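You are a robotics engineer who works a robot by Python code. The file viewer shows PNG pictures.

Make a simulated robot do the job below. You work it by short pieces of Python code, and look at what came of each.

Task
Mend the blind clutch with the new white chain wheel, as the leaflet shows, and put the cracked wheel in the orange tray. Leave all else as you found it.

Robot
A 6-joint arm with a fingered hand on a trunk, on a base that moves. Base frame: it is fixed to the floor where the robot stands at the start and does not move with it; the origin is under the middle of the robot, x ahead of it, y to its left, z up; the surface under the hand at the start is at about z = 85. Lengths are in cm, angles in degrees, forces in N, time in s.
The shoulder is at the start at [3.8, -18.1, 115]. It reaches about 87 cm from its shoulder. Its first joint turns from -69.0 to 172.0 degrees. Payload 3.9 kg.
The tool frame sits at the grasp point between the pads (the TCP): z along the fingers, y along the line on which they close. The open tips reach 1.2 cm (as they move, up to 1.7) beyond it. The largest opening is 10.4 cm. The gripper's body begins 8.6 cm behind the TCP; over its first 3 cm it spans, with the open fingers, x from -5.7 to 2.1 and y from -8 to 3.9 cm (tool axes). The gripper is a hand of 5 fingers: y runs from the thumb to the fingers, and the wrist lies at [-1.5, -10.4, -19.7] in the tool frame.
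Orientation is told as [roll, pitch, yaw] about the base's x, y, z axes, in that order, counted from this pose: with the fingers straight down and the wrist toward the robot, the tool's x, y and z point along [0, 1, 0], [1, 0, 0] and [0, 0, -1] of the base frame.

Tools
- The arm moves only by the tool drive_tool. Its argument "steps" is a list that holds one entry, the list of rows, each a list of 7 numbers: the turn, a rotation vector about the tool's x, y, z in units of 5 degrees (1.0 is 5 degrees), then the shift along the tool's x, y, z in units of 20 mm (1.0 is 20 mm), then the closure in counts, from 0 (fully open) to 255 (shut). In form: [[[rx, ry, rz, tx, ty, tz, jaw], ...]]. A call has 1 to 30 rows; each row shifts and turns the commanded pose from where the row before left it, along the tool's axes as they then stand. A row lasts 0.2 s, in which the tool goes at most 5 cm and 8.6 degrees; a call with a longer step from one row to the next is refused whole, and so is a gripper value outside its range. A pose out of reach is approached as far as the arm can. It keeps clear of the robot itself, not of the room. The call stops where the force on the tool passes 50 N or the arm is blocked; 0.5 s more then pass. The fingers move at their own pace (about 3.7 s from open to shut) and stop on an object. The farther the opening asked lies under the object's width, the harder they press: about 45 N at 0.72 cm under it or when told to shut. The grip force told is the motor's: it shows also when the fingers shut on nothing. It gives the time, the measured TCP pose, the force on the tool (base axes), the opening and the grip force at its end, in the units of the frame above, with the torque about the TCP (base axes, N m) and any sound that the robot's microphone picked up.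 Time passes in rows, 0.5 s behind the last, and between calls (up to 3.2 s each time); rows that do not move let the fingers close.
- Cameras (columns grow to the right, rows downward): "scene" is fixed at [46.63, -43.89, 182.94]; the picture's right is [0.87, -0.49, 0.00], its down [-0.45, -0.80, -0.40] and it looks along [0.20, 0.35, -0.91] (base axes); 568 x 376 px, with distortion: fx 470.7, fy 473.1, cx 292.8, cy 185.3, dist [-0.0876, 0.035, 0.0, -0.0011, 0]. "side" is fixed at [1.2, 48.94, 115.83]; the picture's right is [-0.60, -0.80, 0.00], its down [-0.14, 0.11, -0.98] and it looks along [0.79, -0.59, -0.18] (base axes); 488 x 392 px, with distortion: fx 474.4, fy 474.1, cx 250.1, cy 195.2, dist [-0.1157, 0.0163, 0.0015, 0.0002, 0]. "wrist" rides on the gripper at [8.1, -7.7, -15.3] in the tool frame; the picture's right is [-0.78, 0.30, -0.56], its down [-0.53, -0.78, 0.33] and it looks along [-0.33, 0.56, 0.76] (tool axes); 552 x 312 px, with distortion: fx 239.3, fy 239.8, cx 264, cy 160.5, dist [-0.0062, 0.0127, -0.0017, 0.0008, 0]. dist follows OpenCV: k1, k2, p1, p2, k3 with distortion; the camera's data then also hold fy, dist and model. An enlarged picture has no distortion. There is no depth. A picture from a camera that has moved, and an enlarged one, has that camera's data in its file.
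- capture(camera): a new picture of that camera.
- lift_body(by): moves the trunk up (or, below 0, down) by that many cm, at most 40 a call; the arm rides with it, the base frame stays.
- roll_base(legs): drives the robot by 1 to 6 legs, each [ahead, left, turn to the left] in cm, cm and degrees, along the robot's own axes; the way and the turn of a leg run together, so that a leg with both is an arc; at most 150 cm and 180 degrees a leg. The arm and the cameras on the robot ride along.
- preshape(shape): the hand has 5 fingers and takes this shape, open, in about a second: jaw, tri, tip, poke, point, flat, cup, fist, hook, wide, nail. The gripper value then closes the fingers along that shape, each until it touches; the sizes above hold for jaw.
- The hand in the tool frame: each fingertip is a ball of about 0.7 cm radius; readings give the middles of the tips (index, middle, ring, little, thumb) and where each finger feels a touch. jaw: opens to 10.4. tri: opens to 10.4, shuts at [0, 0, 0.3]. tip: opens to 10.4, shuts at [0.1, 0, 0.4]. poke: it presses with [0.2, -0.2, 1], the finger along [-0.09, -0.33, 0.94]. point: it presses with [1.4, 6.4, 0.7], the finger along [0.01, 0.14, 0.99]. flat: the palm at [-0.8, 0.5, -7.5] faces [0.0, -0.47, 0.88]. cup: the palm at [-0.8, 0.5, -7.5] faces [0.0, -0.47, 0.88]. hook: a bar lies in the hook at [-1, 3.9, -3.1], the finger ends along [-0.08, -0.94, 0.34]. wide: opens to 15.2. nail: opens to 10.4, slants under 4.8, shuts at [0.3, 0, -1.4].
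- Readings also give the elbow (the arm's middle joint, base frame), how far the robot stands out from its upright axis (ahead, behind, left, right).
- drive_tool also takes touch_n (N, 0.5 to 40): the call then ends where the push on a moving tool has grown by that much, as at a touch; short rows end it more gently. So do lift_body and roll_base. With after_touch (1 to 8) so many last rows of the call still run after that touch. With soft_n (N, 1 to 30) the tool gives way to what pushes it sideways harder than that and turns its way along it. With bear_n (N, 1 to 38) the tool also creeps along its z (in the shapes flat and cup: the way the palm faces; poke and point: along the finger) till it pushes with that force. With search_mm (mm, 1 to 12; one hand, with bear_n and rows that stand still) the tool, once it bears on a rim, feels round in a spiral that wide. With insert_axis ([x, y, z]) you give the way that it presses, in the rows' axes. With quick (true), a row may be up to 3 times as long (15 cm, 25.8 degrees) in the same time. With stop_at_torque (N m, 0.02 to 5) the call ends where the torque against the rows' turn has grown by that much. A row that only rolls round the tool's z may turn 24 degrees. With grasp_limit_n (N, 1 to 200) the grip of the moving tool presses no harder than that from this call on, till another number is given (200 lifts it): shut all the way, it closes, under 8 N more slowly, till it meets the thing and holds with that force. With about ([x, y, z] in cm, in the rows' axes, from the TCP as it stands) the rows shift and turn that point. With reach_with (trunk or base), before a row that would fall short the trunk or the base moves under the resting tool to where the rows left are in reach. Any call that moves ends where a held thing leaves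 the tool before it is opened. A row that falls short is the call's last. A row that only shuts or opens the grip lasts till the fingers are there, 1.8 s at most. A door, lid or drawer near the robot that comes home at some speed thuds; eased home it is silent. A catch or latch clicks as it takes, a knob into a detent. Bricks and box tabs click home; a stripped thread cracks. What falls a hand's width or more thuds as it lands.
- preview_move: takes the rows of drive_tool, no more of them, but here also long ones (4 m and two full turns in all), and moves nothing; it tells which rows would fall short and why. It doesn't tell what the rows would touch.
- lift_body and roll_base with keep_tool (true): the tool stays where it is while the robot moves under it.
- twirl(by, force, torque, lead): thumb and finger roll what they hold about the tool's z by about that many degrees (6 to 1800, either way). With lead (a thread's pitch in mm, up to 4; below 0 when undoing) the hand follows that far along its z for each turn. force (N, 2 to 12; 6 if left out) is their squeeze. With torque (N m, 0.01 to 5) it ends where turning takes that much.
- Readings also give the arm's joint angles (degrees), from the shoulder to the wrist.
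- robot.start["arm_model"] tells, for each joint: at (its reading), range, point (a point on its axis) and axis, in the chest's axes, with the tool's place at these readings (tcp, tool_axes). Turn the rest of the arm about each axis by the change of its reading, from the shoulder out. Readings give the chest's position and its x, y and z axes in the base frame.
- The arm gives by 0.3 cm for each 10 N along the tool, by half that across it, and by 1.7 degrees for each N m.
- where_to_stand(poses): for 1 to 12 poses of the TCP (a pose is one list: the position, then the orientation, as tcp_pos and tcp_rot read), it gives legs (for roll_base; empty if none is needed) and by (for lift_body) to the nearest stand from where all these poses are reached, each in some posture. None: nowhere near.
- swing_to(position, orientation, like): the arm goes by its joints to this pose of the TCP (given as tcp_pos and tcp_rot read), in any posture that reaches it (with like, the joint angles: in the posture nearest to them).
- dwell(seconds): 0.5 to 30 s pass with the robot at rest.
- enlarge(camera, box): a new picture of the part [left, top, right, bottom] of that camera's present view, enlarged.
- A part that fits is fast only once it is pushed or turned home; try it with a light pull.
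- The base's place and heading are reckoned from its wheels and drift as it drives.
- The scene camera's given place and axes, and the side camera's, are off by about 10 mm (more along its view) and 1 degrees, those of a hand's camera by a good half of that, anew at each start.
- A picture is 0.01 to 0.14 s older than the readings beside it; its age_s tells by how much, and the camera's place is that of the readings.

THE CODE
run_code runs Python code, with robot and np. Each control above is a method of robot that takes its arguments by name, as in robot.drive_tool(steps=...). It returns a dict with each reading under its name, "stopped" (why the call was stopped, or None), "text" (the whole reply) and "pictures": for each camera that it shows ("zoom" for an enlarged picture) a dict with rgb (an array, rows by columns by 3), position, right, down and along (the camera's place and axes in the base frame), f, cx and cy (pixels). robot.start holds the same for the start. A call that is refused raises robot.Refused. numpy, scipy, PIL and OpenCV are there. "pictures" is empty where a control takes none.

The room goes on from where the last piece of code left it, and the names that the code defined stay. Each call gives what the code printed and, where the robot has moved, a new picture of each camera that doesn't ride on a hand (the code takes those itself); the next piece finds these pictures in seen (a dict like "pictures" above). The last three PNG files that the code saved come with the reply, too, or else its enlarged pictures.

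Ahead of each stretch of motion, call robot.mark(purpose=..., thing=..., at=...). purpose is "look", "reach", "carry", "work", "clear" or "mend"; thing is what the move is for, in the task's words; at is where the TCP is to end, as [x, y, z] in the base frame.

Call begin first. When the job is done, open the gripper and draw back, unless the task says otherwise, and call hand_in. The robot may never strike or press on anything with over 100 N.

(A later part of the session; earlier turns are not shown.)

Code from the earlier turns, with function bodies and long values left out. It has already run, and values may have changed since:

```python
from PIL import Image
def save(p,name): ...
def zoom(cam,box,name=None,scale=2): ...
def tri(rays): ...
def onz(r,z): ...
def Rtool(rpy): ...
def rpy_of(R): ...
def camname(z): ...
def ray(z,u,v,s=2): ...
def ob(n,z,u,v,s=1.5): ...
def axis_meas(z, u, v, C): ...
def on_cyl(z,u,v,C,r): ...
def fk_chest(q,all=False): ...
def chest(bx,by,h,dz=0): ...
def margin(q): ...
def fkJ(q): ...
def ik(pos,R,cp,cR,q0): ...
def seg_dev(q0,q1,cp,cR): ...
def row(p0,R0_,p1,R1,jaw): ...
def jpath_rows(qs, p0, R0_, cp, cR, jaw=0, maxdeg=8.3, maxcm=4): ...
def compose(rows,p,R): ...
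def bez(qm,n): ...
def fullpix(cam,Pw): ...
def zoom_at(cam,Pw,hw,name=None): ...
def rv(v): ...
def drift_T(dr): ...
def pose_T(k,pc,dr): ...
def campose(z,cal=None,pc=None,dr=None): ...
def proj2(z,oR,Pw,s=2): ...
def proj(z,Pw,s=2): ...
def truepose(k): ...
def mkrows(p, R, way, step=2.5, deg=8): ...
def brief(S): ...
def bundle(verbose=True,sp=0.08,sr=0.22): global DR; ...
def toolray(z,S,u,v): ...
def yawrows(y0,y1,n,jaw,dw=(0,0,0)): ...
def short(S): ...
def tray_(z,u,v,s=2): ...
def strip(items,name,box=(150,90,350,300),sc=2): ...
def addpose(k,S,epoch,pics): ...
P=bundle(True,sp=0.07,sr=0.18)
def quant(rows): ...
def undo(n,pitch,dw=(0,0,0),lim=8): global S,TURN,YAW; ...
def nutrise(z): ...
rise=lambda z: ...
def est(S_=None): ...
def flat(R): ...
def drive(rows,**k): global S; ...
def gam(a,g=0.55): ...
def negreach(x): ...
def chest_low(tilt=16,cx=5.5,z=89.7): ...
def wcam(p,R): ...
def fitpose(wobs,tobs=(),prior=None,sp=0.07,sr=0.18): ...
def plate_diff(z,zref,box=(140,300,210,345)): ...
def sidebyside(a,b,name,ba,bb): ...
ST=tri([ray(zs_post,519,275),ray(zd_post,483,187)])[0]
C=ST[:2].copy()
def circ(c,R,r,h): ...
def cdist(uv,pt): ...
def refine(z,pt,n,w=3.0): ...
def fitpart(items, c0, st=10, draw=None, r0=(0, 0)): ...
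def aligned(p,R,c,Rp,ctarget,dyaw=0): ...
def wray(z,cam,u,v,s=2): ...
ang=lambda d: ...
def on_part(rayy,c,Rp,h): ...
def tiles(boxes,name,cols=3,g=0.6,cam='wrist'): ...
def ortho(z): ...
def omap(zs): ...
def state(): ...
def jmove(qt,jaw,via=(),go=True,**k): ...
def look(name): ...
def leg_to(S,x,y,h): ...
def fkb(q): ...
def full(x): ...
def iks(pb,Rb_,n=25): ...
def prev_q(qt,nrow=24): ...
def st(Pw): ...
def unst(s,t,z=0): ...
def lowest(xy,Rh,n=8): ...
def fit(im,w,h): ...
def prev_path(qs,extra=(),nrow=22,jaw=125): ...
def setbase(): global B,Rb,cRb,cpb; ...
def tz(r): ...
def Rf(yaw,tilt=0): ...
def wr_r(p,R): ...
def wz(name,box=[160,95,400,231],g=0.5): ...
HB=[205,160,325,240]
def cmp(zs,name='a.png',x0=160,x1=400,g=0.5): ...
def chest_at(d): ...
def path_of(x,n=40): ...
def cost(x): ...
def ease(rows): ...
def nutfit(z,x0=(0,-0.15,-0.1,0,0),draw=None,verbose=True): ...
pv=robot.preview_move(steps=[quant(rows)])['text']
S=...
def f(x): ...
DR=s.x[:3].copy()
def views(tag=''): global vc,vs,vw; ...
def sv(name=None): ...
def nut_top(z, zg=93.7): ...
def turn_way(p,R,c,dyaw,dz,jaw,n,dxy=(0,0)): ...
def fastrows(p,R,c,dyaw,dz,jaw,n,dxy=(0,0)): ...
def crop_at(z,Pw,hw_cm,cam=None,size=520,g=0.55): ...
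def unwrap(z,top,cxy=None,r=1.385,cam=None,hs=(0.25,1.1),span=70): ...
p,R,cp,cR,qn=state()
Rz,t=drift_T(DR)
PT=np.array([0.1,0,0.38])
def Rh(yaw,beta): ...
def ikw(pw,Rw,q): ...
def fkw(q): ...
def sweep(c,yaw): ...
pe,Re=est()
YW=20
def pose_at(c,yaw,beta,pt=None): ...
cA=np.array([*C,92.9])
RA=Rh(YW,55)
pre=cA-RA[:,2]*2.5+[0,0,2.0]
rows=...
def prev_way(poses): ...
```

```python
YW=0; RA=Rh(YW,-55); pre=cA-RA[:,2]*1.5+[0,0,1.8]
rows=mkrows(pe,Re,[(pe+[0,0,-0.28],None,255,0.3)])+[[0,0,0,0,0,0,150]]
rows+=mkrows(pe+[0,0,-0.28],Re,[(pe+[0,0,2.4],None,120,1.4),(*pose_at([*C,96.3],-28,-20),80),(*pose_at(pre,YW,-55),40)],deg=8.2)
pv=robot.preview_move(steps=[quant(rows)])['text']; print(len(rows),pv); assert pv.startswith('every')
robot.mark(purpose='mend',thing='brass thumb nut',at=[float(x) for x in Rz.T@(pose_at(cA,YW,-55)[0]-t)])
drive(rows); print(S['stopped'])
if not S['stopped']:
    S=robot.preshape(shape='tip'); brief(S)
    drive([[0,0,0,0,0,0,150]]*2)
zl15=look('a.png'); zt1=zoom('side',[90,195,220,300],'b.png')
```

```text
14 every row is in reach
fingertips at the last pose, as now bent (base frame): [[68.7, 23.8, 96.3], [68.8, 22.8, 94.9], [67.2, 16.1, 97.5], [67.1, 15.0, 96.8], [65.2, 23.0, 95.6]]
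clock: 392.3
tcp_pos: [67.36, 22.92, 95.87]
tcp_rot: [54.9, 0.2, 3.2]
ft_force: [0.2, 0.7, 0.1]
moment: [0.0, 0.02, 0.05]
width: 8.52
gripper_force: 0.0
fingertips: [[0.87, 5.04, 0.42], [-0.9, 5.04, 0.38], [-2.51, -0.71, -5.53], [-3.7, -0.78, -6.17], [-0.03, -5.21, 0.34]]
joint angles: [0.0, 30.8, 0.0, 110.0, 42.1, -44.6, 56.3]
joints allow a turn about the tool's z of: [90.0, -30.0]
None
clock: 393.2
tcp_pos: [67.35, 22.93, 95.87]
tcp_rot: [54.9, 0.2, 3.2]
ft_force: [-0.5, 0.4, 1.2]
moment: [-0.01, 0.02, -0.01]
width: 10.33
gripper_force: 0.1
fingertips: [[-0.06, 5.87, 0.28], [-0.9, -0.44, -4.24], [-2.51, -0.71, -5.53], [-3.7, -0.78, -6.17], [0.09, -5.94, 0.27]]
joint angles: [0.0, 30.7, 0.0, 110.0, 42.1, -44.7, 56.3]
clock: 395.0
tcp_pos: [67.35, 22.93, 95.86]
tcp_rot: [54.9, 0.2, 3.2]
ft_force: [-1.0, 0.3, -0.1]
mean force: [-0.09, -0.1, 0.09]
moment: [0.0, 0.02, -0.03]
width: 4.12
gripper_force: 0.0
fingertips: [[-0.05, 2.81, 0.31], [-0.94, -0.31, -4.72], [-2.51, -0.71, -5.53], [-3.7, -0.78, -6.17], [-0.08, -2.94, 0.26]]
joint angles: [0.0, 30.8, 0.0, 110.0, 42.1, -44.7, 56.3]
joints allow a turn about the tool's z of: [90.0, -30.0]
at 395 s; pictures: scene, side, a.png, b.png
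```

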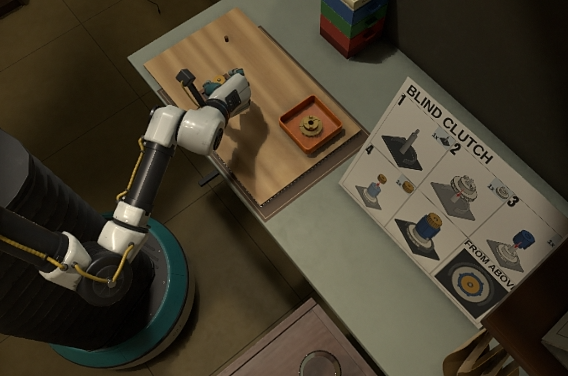

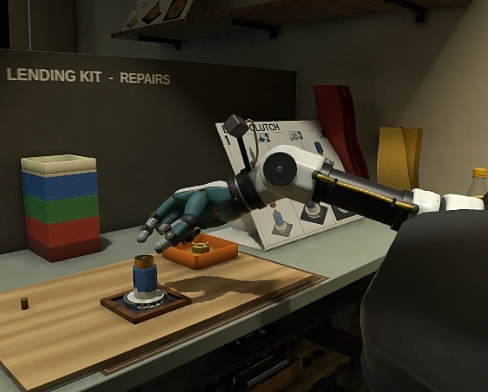

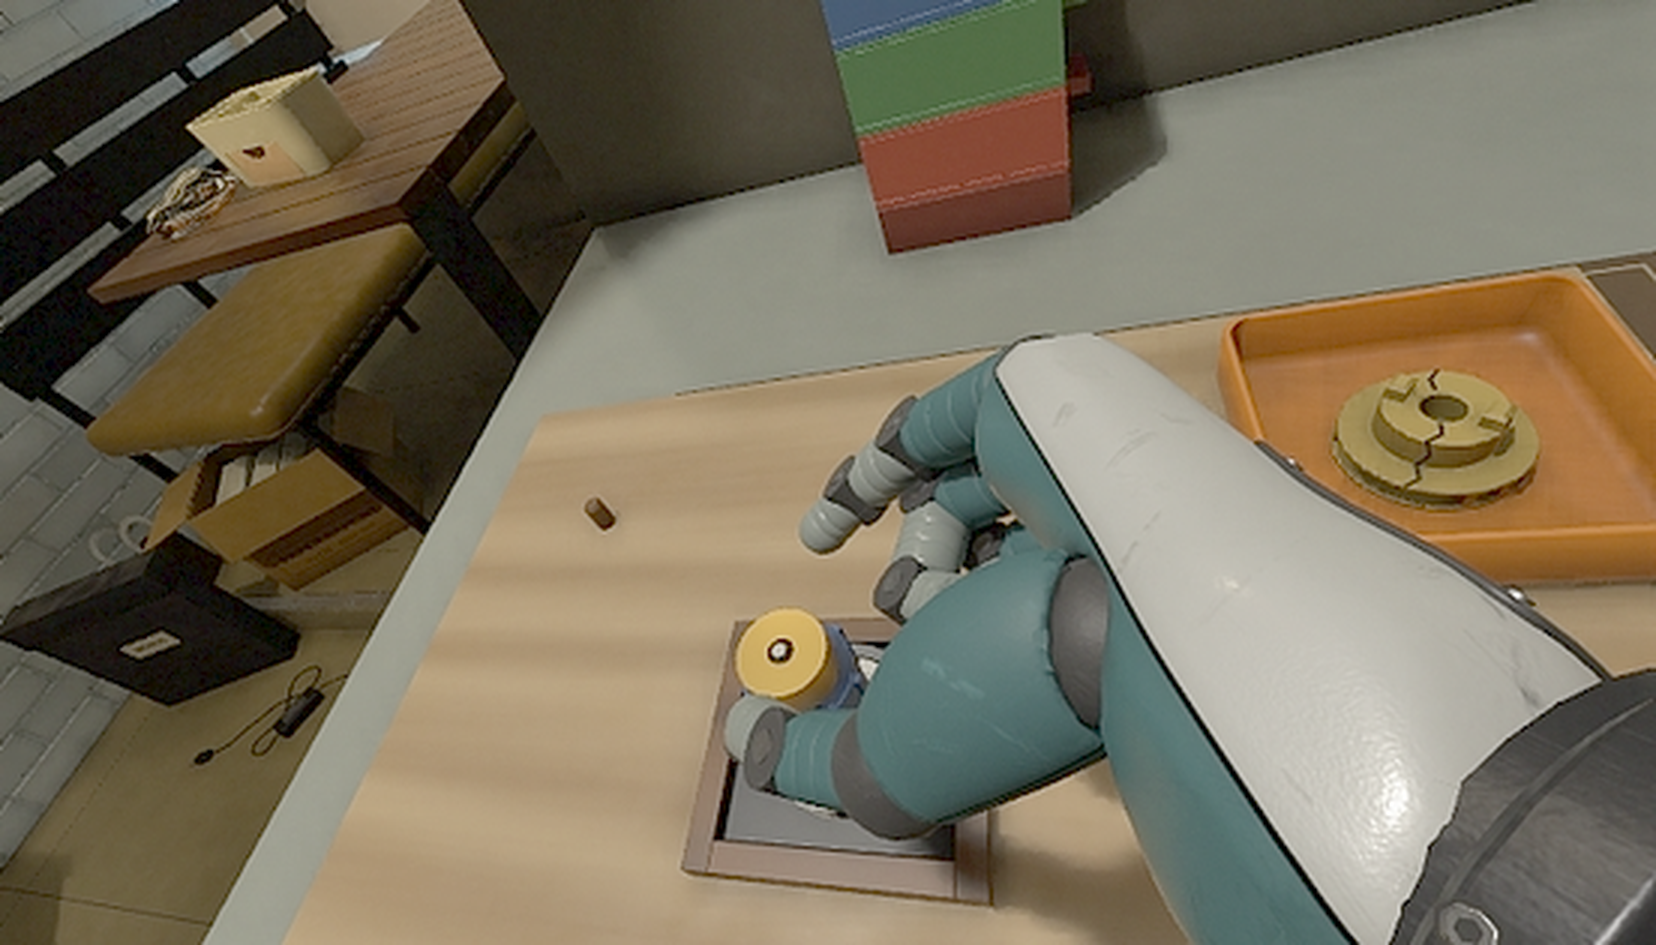

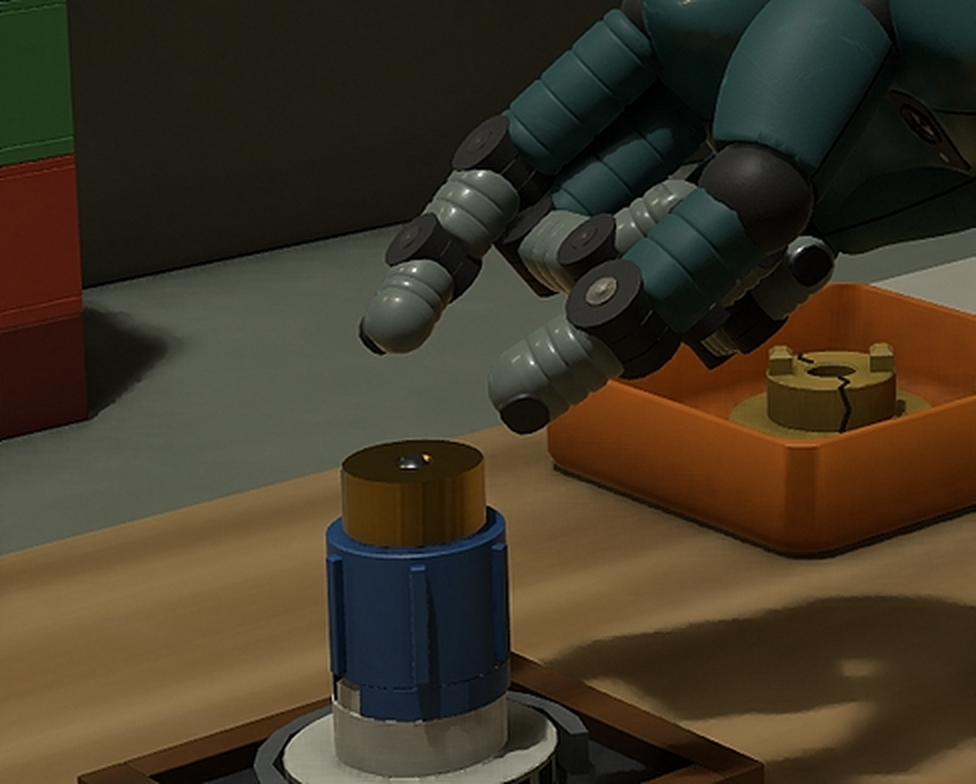

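```python
zt2=zoom('wrist',[190,165,370,312],'a.png'); pe,Re=est()
print({k:proj2(zt2,wcam(pe,Re),P[k]).round(1).tolist() for k in 'ABCD'},proj2(zt2,wcam(pe,Re),ST))
for i in (0,4): print(proj(zt1,pe+Re@S['fingertips'][i]),proj2(zt2,wcam(pe,Re),pe+Re@S['fingertips'][i]))
print(proj(zt1,ST))
```

```text
{'A': [393.7, 179.1], 'B': [745.9, 171.2], 'C': [750.5, 574.2], 'D': [316.8, 528.7]} [452.729 220.801]
[408.566 314.922] [526.656  48.252]
[536.909 380.43 ] [435.592 328.317]
[412.258 456.37 ]
at 395 s; pictures: a.png
```

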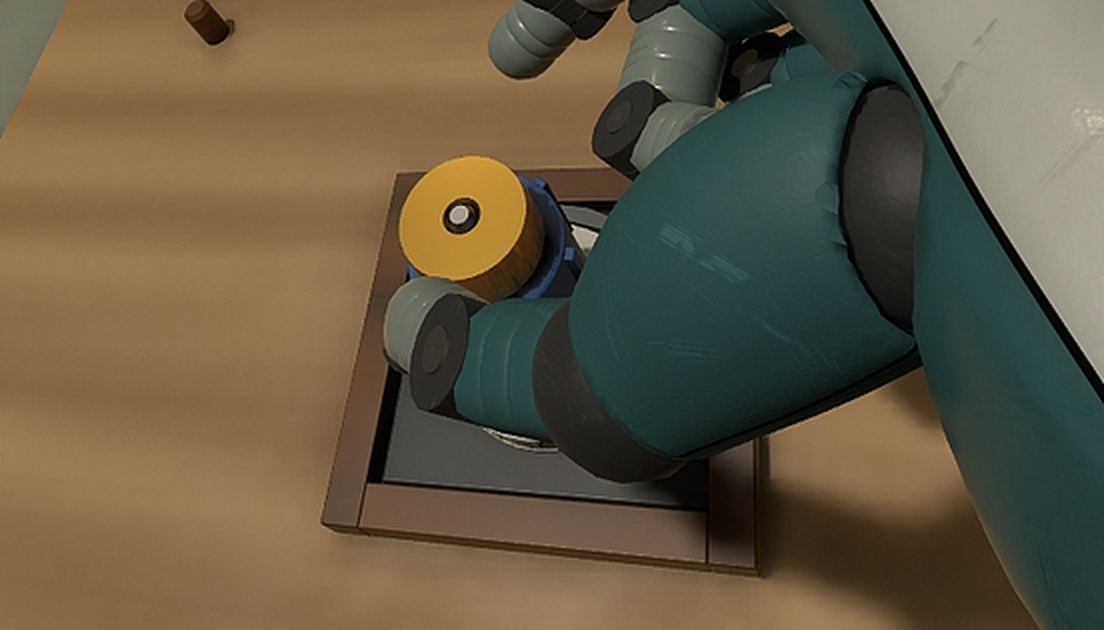

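```python
pe,Re=fitpose([(zt2,P['A'],397,173),(zt2,P['C'],757,569),(zt2,P['D'],321,523),(zt2,ST,458,214)],sp=0.15)
cam=wcam(pe,Re)
ti=tri([wray(zt2,cam,521,46),ray(zt1,398,318)]); th=tri([wray(zt2,cam,430,325),ray(zt1,527,385)]); print(Re.T@(ti[0]-pe),ti[1],Re.T@(th[0]-pe),th[1])
nc=onz(wray(zt2,cam,462.5,216),93.5); print(nc)
PT=np.array([-0.03,0,0.3])
cA=np.array([nc[0],nc[1],92.9]); pA,RA=pose_at(cA,0,-55)
rows=mkrows(pe,Re,[(pA+[0,0,0.8],RA,150,0.8),(pA,RA,150,0.3)])
drive(rows,touch_n=3); print(S['stopped'])
zt3=zoom('wrist',[180,140,360,290],'a.png'); v7=sv('b.png')
```

```text
pose [63.242 20.288 95.709] [54.875  0.238 -0.193] corr [-0.109  0.128 -0.12  -0.019  0.062  0.057] res [ 0.2  0.6 -0.2 -0.3 -0.1  0.2  0.  -0.1]
[0.1   2.819 0.35 ] [0.04, 0.04] [ 0.041 -2.912  0.303] [0.02, 0.02]
[63.186 21.686 93.5  ]
clock: 396.8
tcp_pos: [67.07, 24.04, 93.06]
tcp_rot: [54.8, 0.1, 3.9]
ft_force: [0.0, -0.1, -0.4]
moment: [-0.01, -0.01, -0.01]
width: 4.1
gripper_force: 0.0
fingertips: [[-0.05, 2.81, 0.31], [-0.94, -0.31, -4.72], [-2.51, -0.71, -5.53], [-3.7, -0.78, -6.17], [-0.08, -2.94, 0.26]]
joint angles: [0.9, 26.5, 0.0, 106.1, 42.3, -43.7, 50.8]
joints allow a turn about the tool's z of: [100.0, -30.0]
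None
at 397 s; pictures: scene, side, a.png, b.png
```

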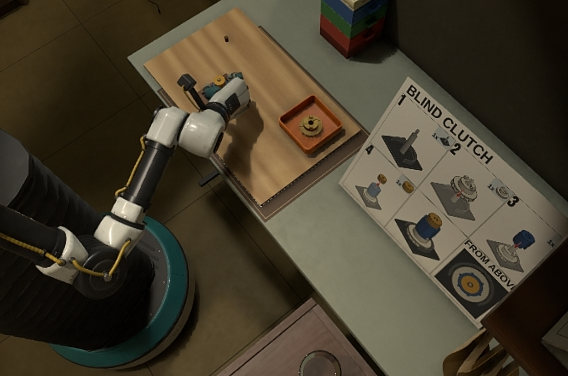

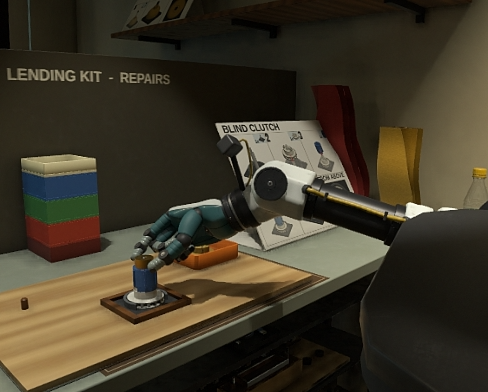

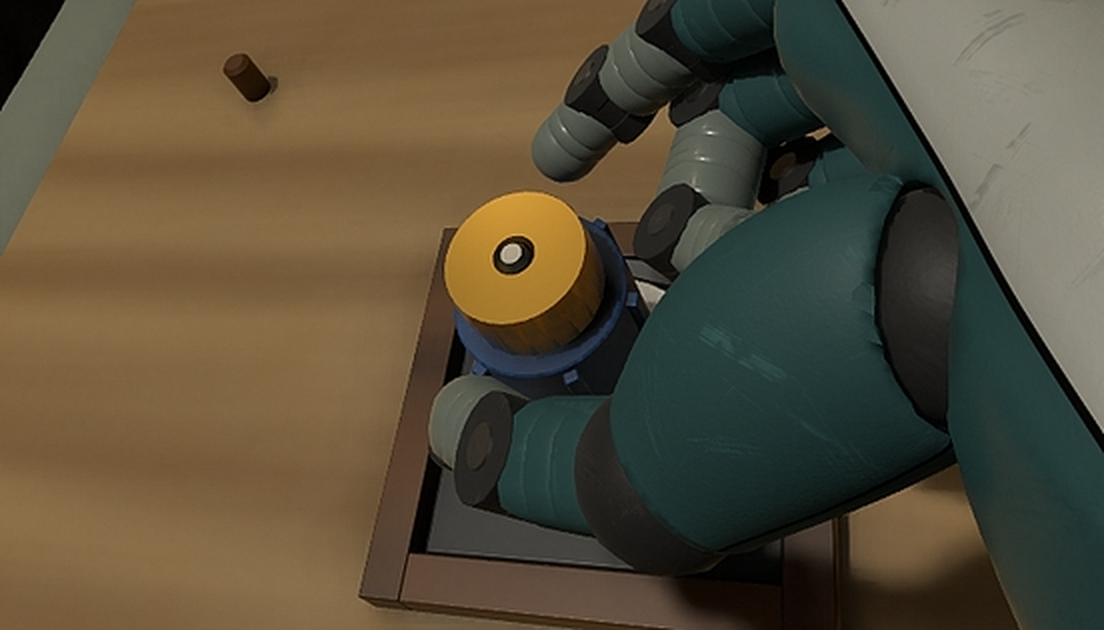

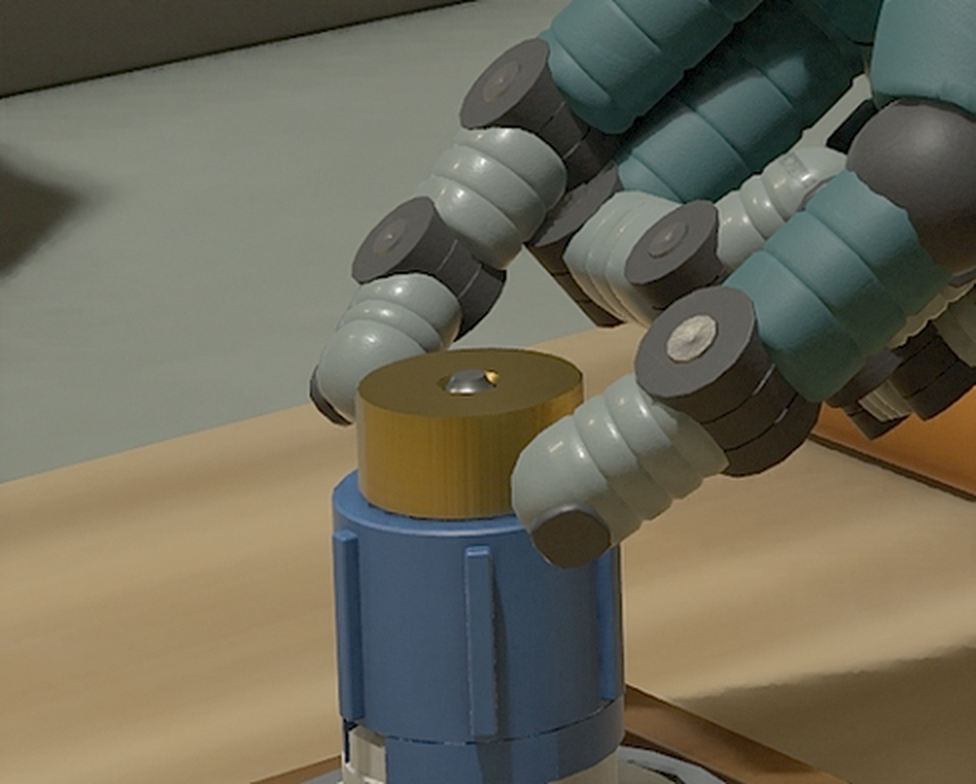

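```python
pe,Re=fitpose([(zt3,P['A'],444,228),(zt3,P['D'],359,597),(zt3,ST,511,254)],prior=(pA,RA),sp=0.1)
cam=wcam(pe,Re)
ti=tri([wray(zt3,cam,563,150),ray(v7,366,372)]); th=tri([wray(zt3,cam,474,421),ray(v7,569,485)]); print(ti,th)
print('mid - nut',(ti[0]+th[0])/2-cA, 'tool',Re.T@(ti[0]-pe),Re.T@(th[0]-pe))
```

```text
pose [63.155 21.429 93.071] [54.861  0.17   0.136] corr [-0.031 -0.029 -0.025 -0.139  0.17   0.137] res [ 0.1  1.4  0.2  0.2 -0.2 -1. ]
(array([66.024, 21.842, 92.862]), [0.05, 0.05]) (array([60.289, 21.732, 92.952]), [0.05, 0.05])
mid - nut [-0.029  0.1    0.007] tool [0.069 2.871 0.447] [ 0.073 -2.864  0.327]
at 397 s; pictures: none, as the robot has not moved
```

```python
p1=pe+[0.02,-0.09,0]
drive(mkrows(pe,Re,[(p1,None,150)])+[[0,0,0,0,0,0,255]]*2,grasp_limit_n=7); print(S['stopped'])
g0=zoom('wrist',HB); s0=sv()
if 2.2<S['width']<2.9:
    drive(mkrows(p1,Re,[(p1+[0,0,0.9],None,255,0.2)])+[[0,0,0,0,0,0,255]]*2); print(S['stopped'])
g1=zoom('wrist',HB); s1=sv(); cmp([g0,g1],'a.png',130,430,0.7)
Image.fromarray(np.hstack([fit(gam(z['rgb'],0.6),732,588) for z in (s0,s1)])).save('b.png')
```

```text
clock: 398.7
tcp_pos: [67.06, 24.02, 93.01]
tcp_rot: [54.8, 0.1, 3.9]
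ft_force: [0.4, 0.0, -0.2]
mean force: [-0.41, 0.26, -0.15]
moment: [-0.01, 0.01, -0.02]
width: 2.3
gripper_force: 7.1
fingertips: [[0.02, 1.88, 0.41], [-0.87, -0.29, -5.56], [-2.49, -0.68, -6.23], [-3.61, -0.75, -6.69], [0.08, -1.91, 0.31]]
touch: [[-0.02, 1.44, 0.33], -, -, -, [0.11, -1.42, 0.4]]
joint angles: [0.8, 26.5, 0.0, 106.1, 42.3, -43.6, 50.8]
joints allow a turn about the tool's z of: [100.0, -30.0]
None
clock: 400.3
tcp_pos: [67.18, 24.05, 93.98]
tcp_rot: [54.8, 0.1, 3.7]
ft_force: [0.3, 0.4, -0.4]
mean force: [-0.23, 0.74, -0.68]
moment: [0.04, 0.01, -0.01]
width: 2.3
gripper_force: 6.9
fingertips: [[0.02, 1.88, 0.41], [-0.84, -0.23, -5.73], [-2.59, -0.54, -6.63], [-3.69, -0.56, -6.95], [0.08, -1.91, 0.31]]
touch: [[0.0, 1.39, 0.26], -, -, -, [0.01, -1.38, 0.43]]
joint angles: [0.8, 27.2, 0.0, 107.4, 41.9, -44.5, 52.3]
joints allow a turn about the tool's z of: [100.0, -30.0]
None
at 400 s; pictures: scene, side, a.png, b.png
```

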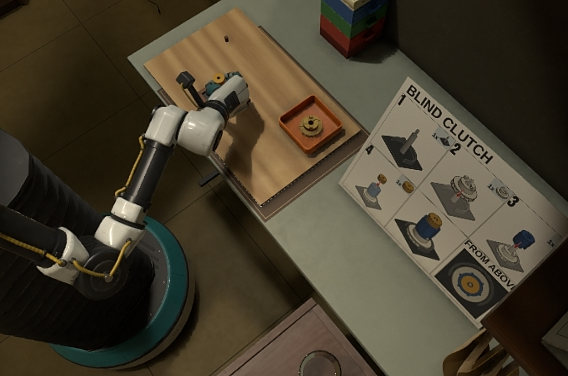

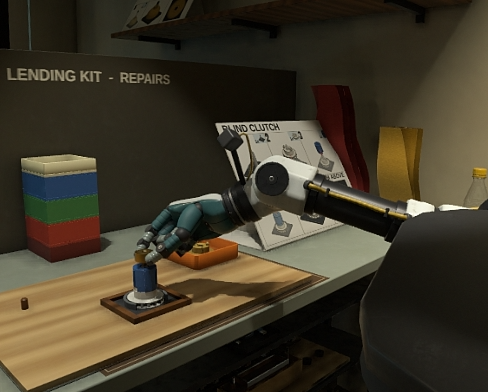

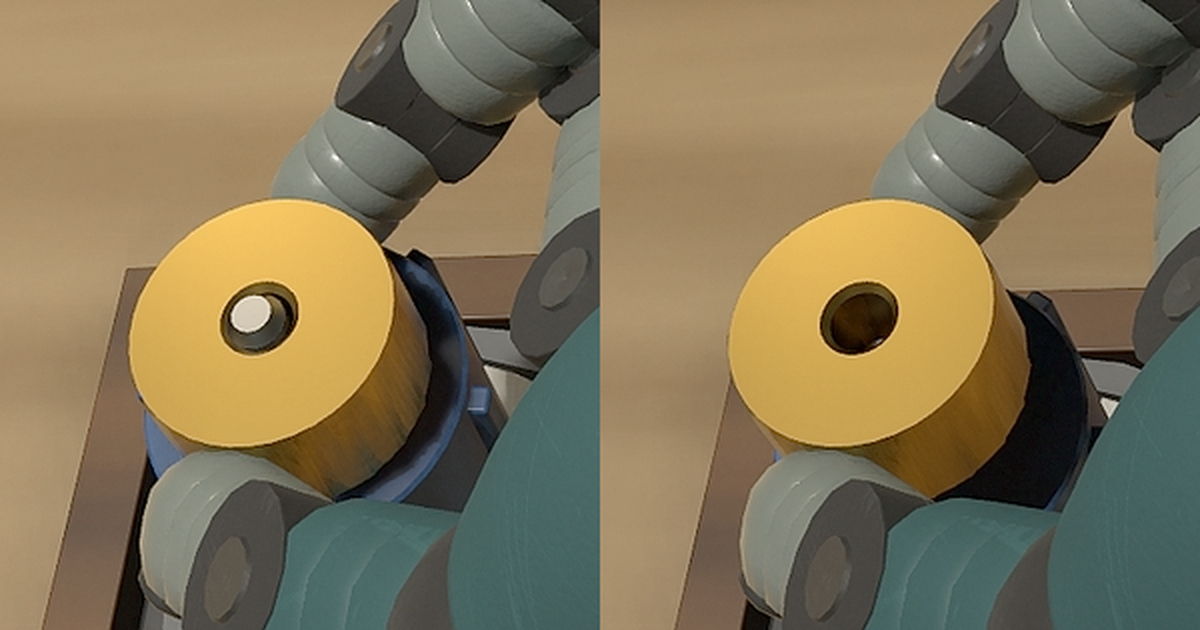

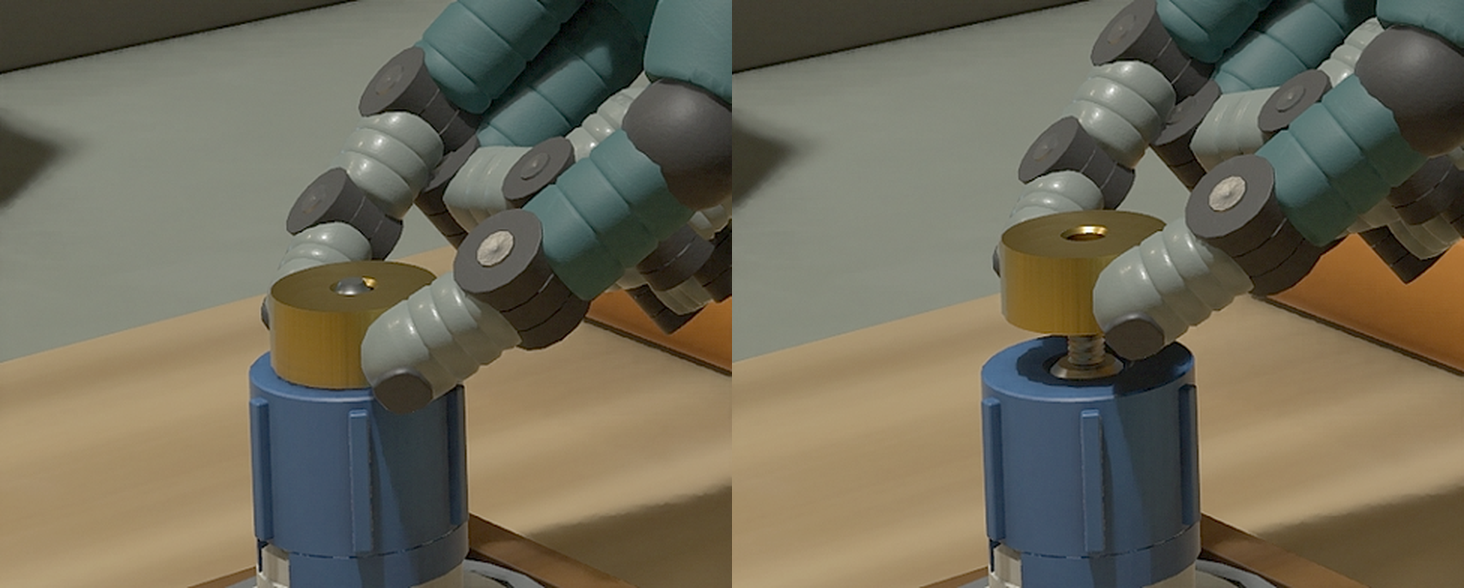

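```python
p2=p1+[0,0,0.9]; NC=Re.T@(np.array([cA[0],cA[1],92.835])-p1); NA=Re.T@np.array([0,0,1.]); print(NC,NA)
cB=np.array([74,26,86.17+1.39])
way=[(p2+[0,0,0.8],None,255,0.4),(p2+[0,0,2.1],None,255,0.7),(*pose_at([69.5,23.8,95.6],8,-35,NC),255,1.3),(*pose_at([73.5,25.8,92.5],17,0,NC),255,1.3),(*pose_at(cB+[0,0,0.9],20,35,NC),255,1.0)]
rows=ease(mkrows(p2,Re,way,deg=6)); pv=robot.preview_move(steps=[quant(rows)])['text']; print(len(rows),pv); assert pv.startswith('every')
robot.mark(purpose='mend',thing='brass thumb nut',at=[float(x) for x in Rz.T@(pose_at(cB,20,35,NC)[0]-t)])
drive(rows); print(S['stopped'])
g2=zoom('wrist',HB); cmp([g1,g2],'a.png',130,430,0.7); s2=zoom_at('side',cB,40,'b.png'); c2=zoom_at('scene',cB,30,'c.png')
```

```text
[0.006 0.012 0.42 ] [ 0.818 -0.003 -0.576]
25 every row is in reach
fingertips at the last pose, as now bent (base frame): [[79.4, 30.0, 88.6], [76.3, 31.8, 94.2], [76.4, 30.8, 95.9], [76.6, 30.1, 96.8], [75.9, 28.6, 88.7]]
clock: 406.5
tcp_pos: [77.53, 29.37, 88.95]
tcp_rot: [-35.0, -0.3, 23.6]
ft_force: [1.4, 0.7, -0.4]
moment: [0.0, 0.02, 0.0]
width: 2.32
gripper_force: 7.2
fingertips: [[0.02, 1.88, 0.41], [-0.84, -0.23, -5.73], [-2.59, -0.54, -6.63], [-3.69, -0.56, -6.95], [0.08, -1.91, 0.31]]
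touch: [[-0.1, 1.38, 0.33], -, -, -, [-0.02, -1.4, 0.39]]
joint angles: [40.8, -6.9, 0.0, 46.8, -48.5, -59.0, 15.0]
joints allow a turn about the tool's z of: [40.0, -60.0]
None
at 406 s; pictures: scene, side, a.png, b.png, c.png
```

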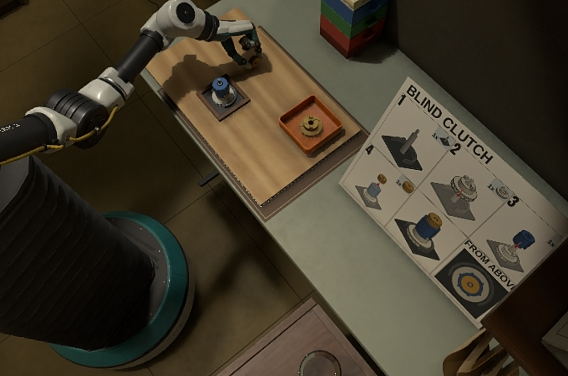

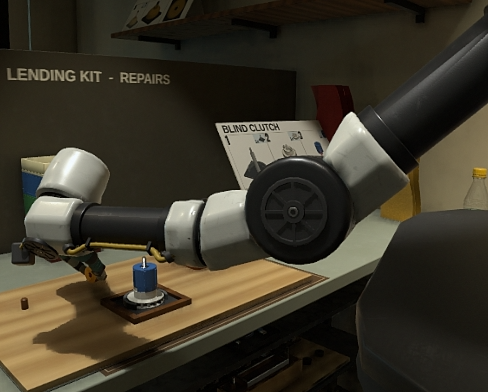

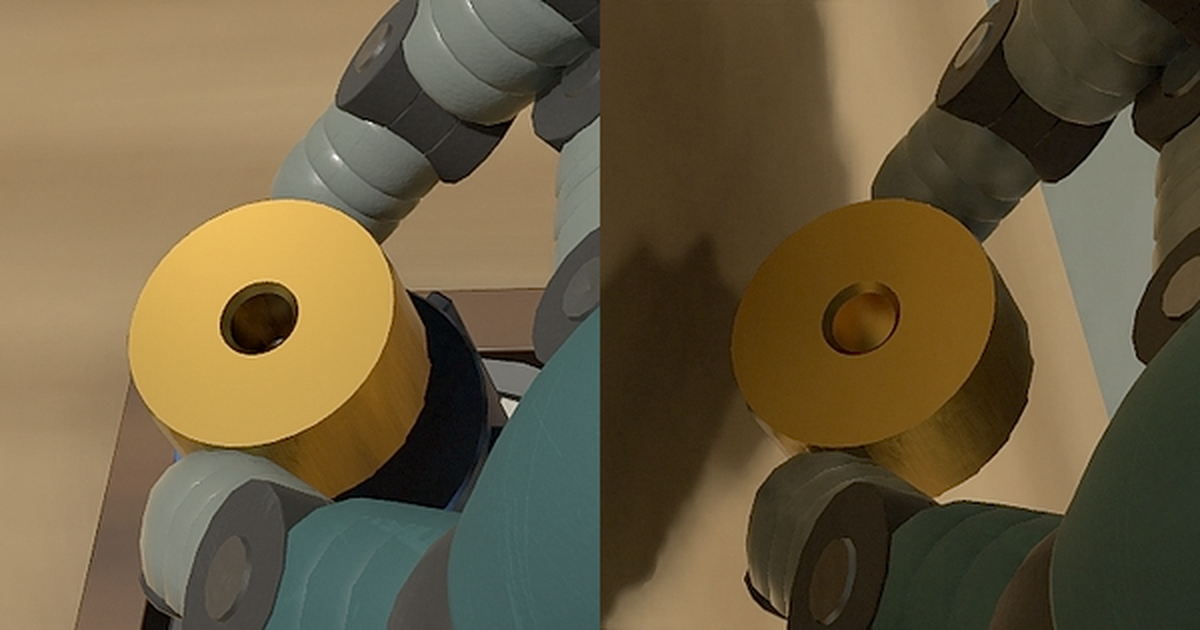

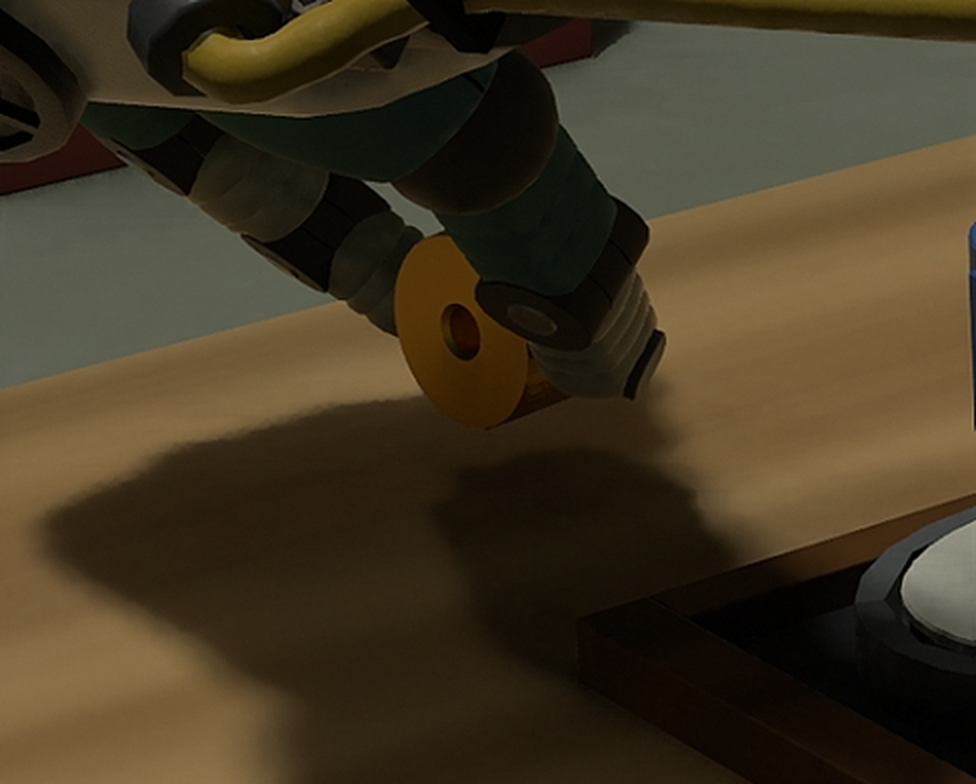

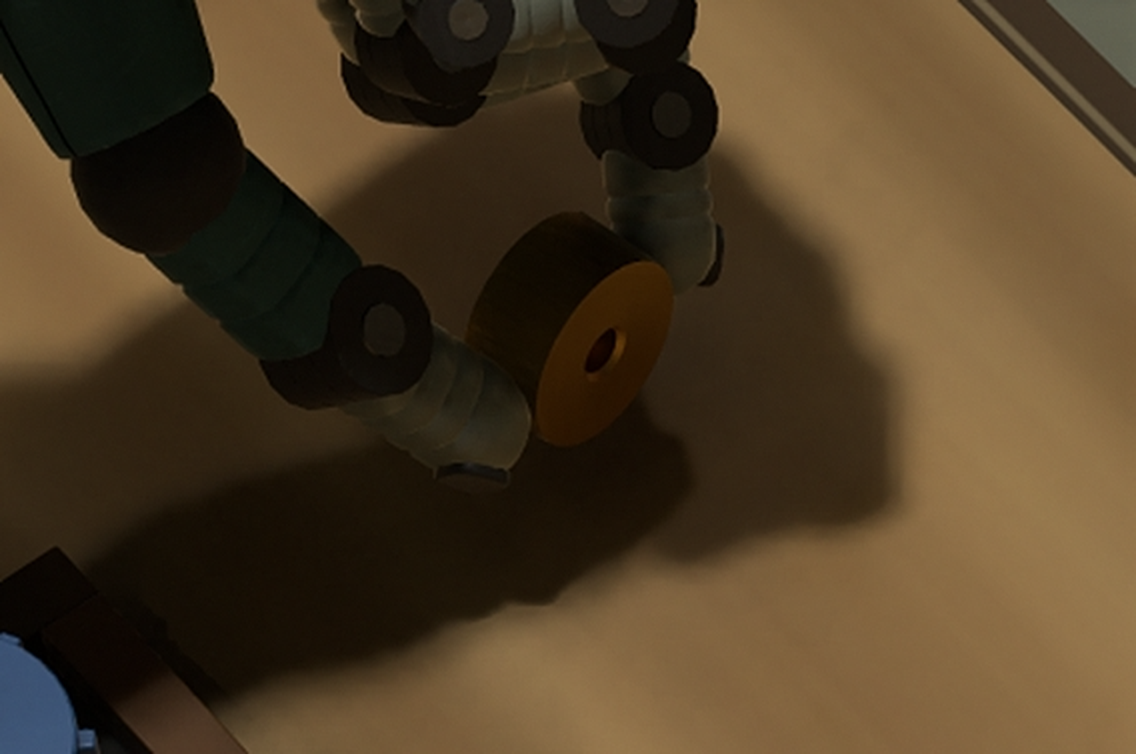

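```python
pq,Rq=pose_at(cB+[0,0,0.9],20,35,NC)
f1=onz(ray(s2,461,331),88.5); f2=onz(ray(c2,605,353),88.5); print(f1,f2)
drive(mkrows(pq,Rq,[(pq-[0,0,0.7],None,255,0.25),(pq-[0,0,1.3],None,255,0.06)]),touch_n=2.0); print(S['stopped'])
g3=zoom('wrist',HB); s3=zoom_at('side',cB,40); c3=zoom_at('scene',cB,30)
cmp([g2,g3],'a.png',130,430,0.55)
Image.fromarray(np.hstack([fit(gam(s3['rgb'],0.55),732,588),fit(gam(c3['rgb'],0.55),886,588)])).save('b.png')
```

```text
[73.964 26.491 88.5  ] [74.29  25.414 88.5  ]
clock: 409.8
tcp_pos: [77.7, 29.37, 87.79]
tcp_rot: [-35.0, -0.2, 23.6]
ft_force: [-0.6, 0.0, 1.0]
moment: [-0.01, 0.01, 0.01]
width: 2.27
gripper_force: 7.4
fingertips: [[0.02, 1.88, 0.41], [-0.84, -0.23, -5.73], [-2.59, -0.54, -6.63], [-3.69, -0.56, -6.95], [-0.07, -1.9, 0.32]]
touch: [[-0.09, 1.38, 0.25], -, -, -, [0.06, -1.34, 0.34]]
joint angles: [41.3, -6.7, 0.0, 43.6, -49.6, -57.2, 17.2]
joints allow a turn about the tool's z of: [30.0, -60.0]
stopped in row 13: the force on the tool changed by as much as was asked; the commanded pose now lies on the row's line, as far along as the tool got
stopped in row 13: the force on the tool changed by as much as was asked; the commanded pose now lies on the row's line, as far along as the tool got
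at 410 s; pictures: scene, side, a.png, b.png
```

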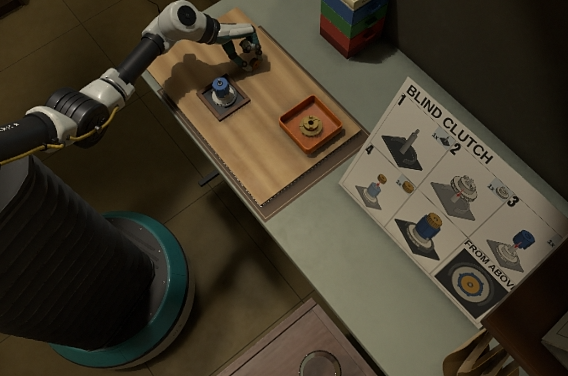

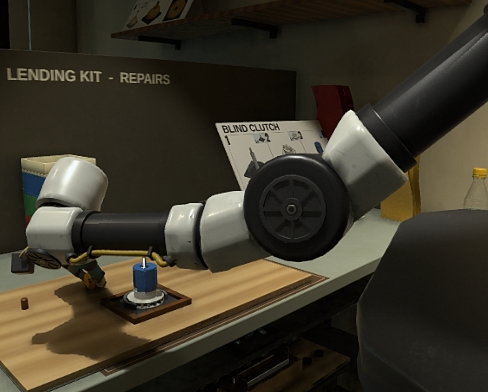

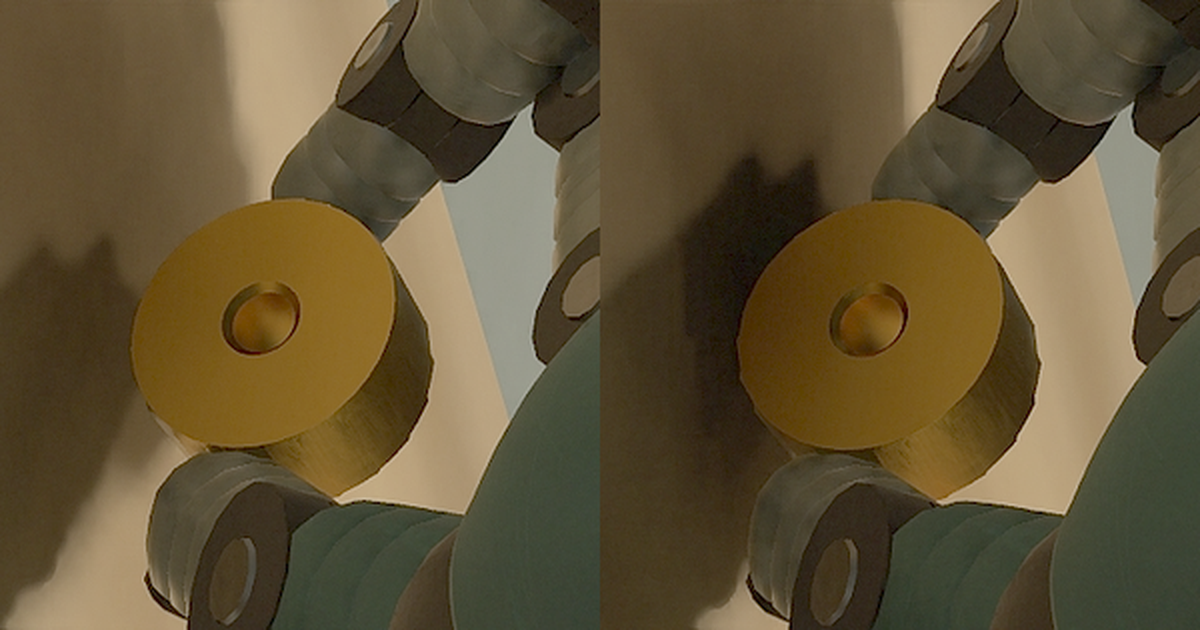

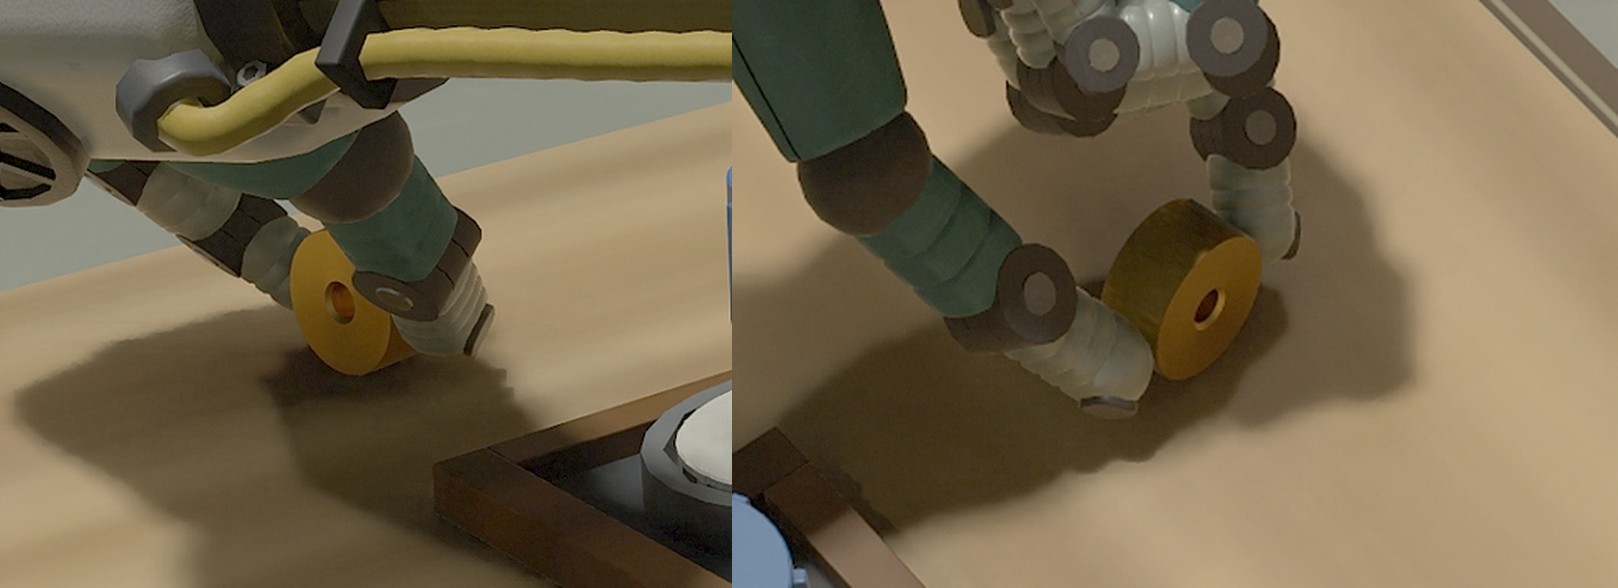

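```python
drive([[0,0,0,0,0,0,160]]); print(S['stopped'])
g4=zoom('wrist',HB); s4=zoom_at('side',cB,40); c4=zoom_at('scene',cB,30)
cmp([g3,g4],'a.png',130,430,0.55)
Image.fromarray(np.hstack([fit(gam(s4['rgb'],0.55),732,588),fit(gam(c4['rgb'],0.55),886,588)])).save('b.png')
```

```text
clock: 411.2
tcp_pos: [77.67, 29.37, 87.77]
tcp_rot: [-35.0, -0.2, 23.6]
ft_force: [-0.3, 0.2, 0.0]
mean force: [-0.4, -0.16, 0.24]
moment: [0.01, -0.02, 0.02]
width: 3.78
gripper_force: 0.0
fingertips: [[0.02, 2.53, 0.38], [-0.83, -0.3, -4.82], [-2.5, -0.75, -5.7], [-3.53, -0.93, -6.32], [-0.07, -2.69, 0.32]]
joint angles: [41.1, -6.7, 0.0, 43.8, -49.6, -57.2, 17.2]
joints allow a turn about the tool's z of: [30.0, -60.0]
None
at 411 s; pictures: scene, side, a.png, b.png
```

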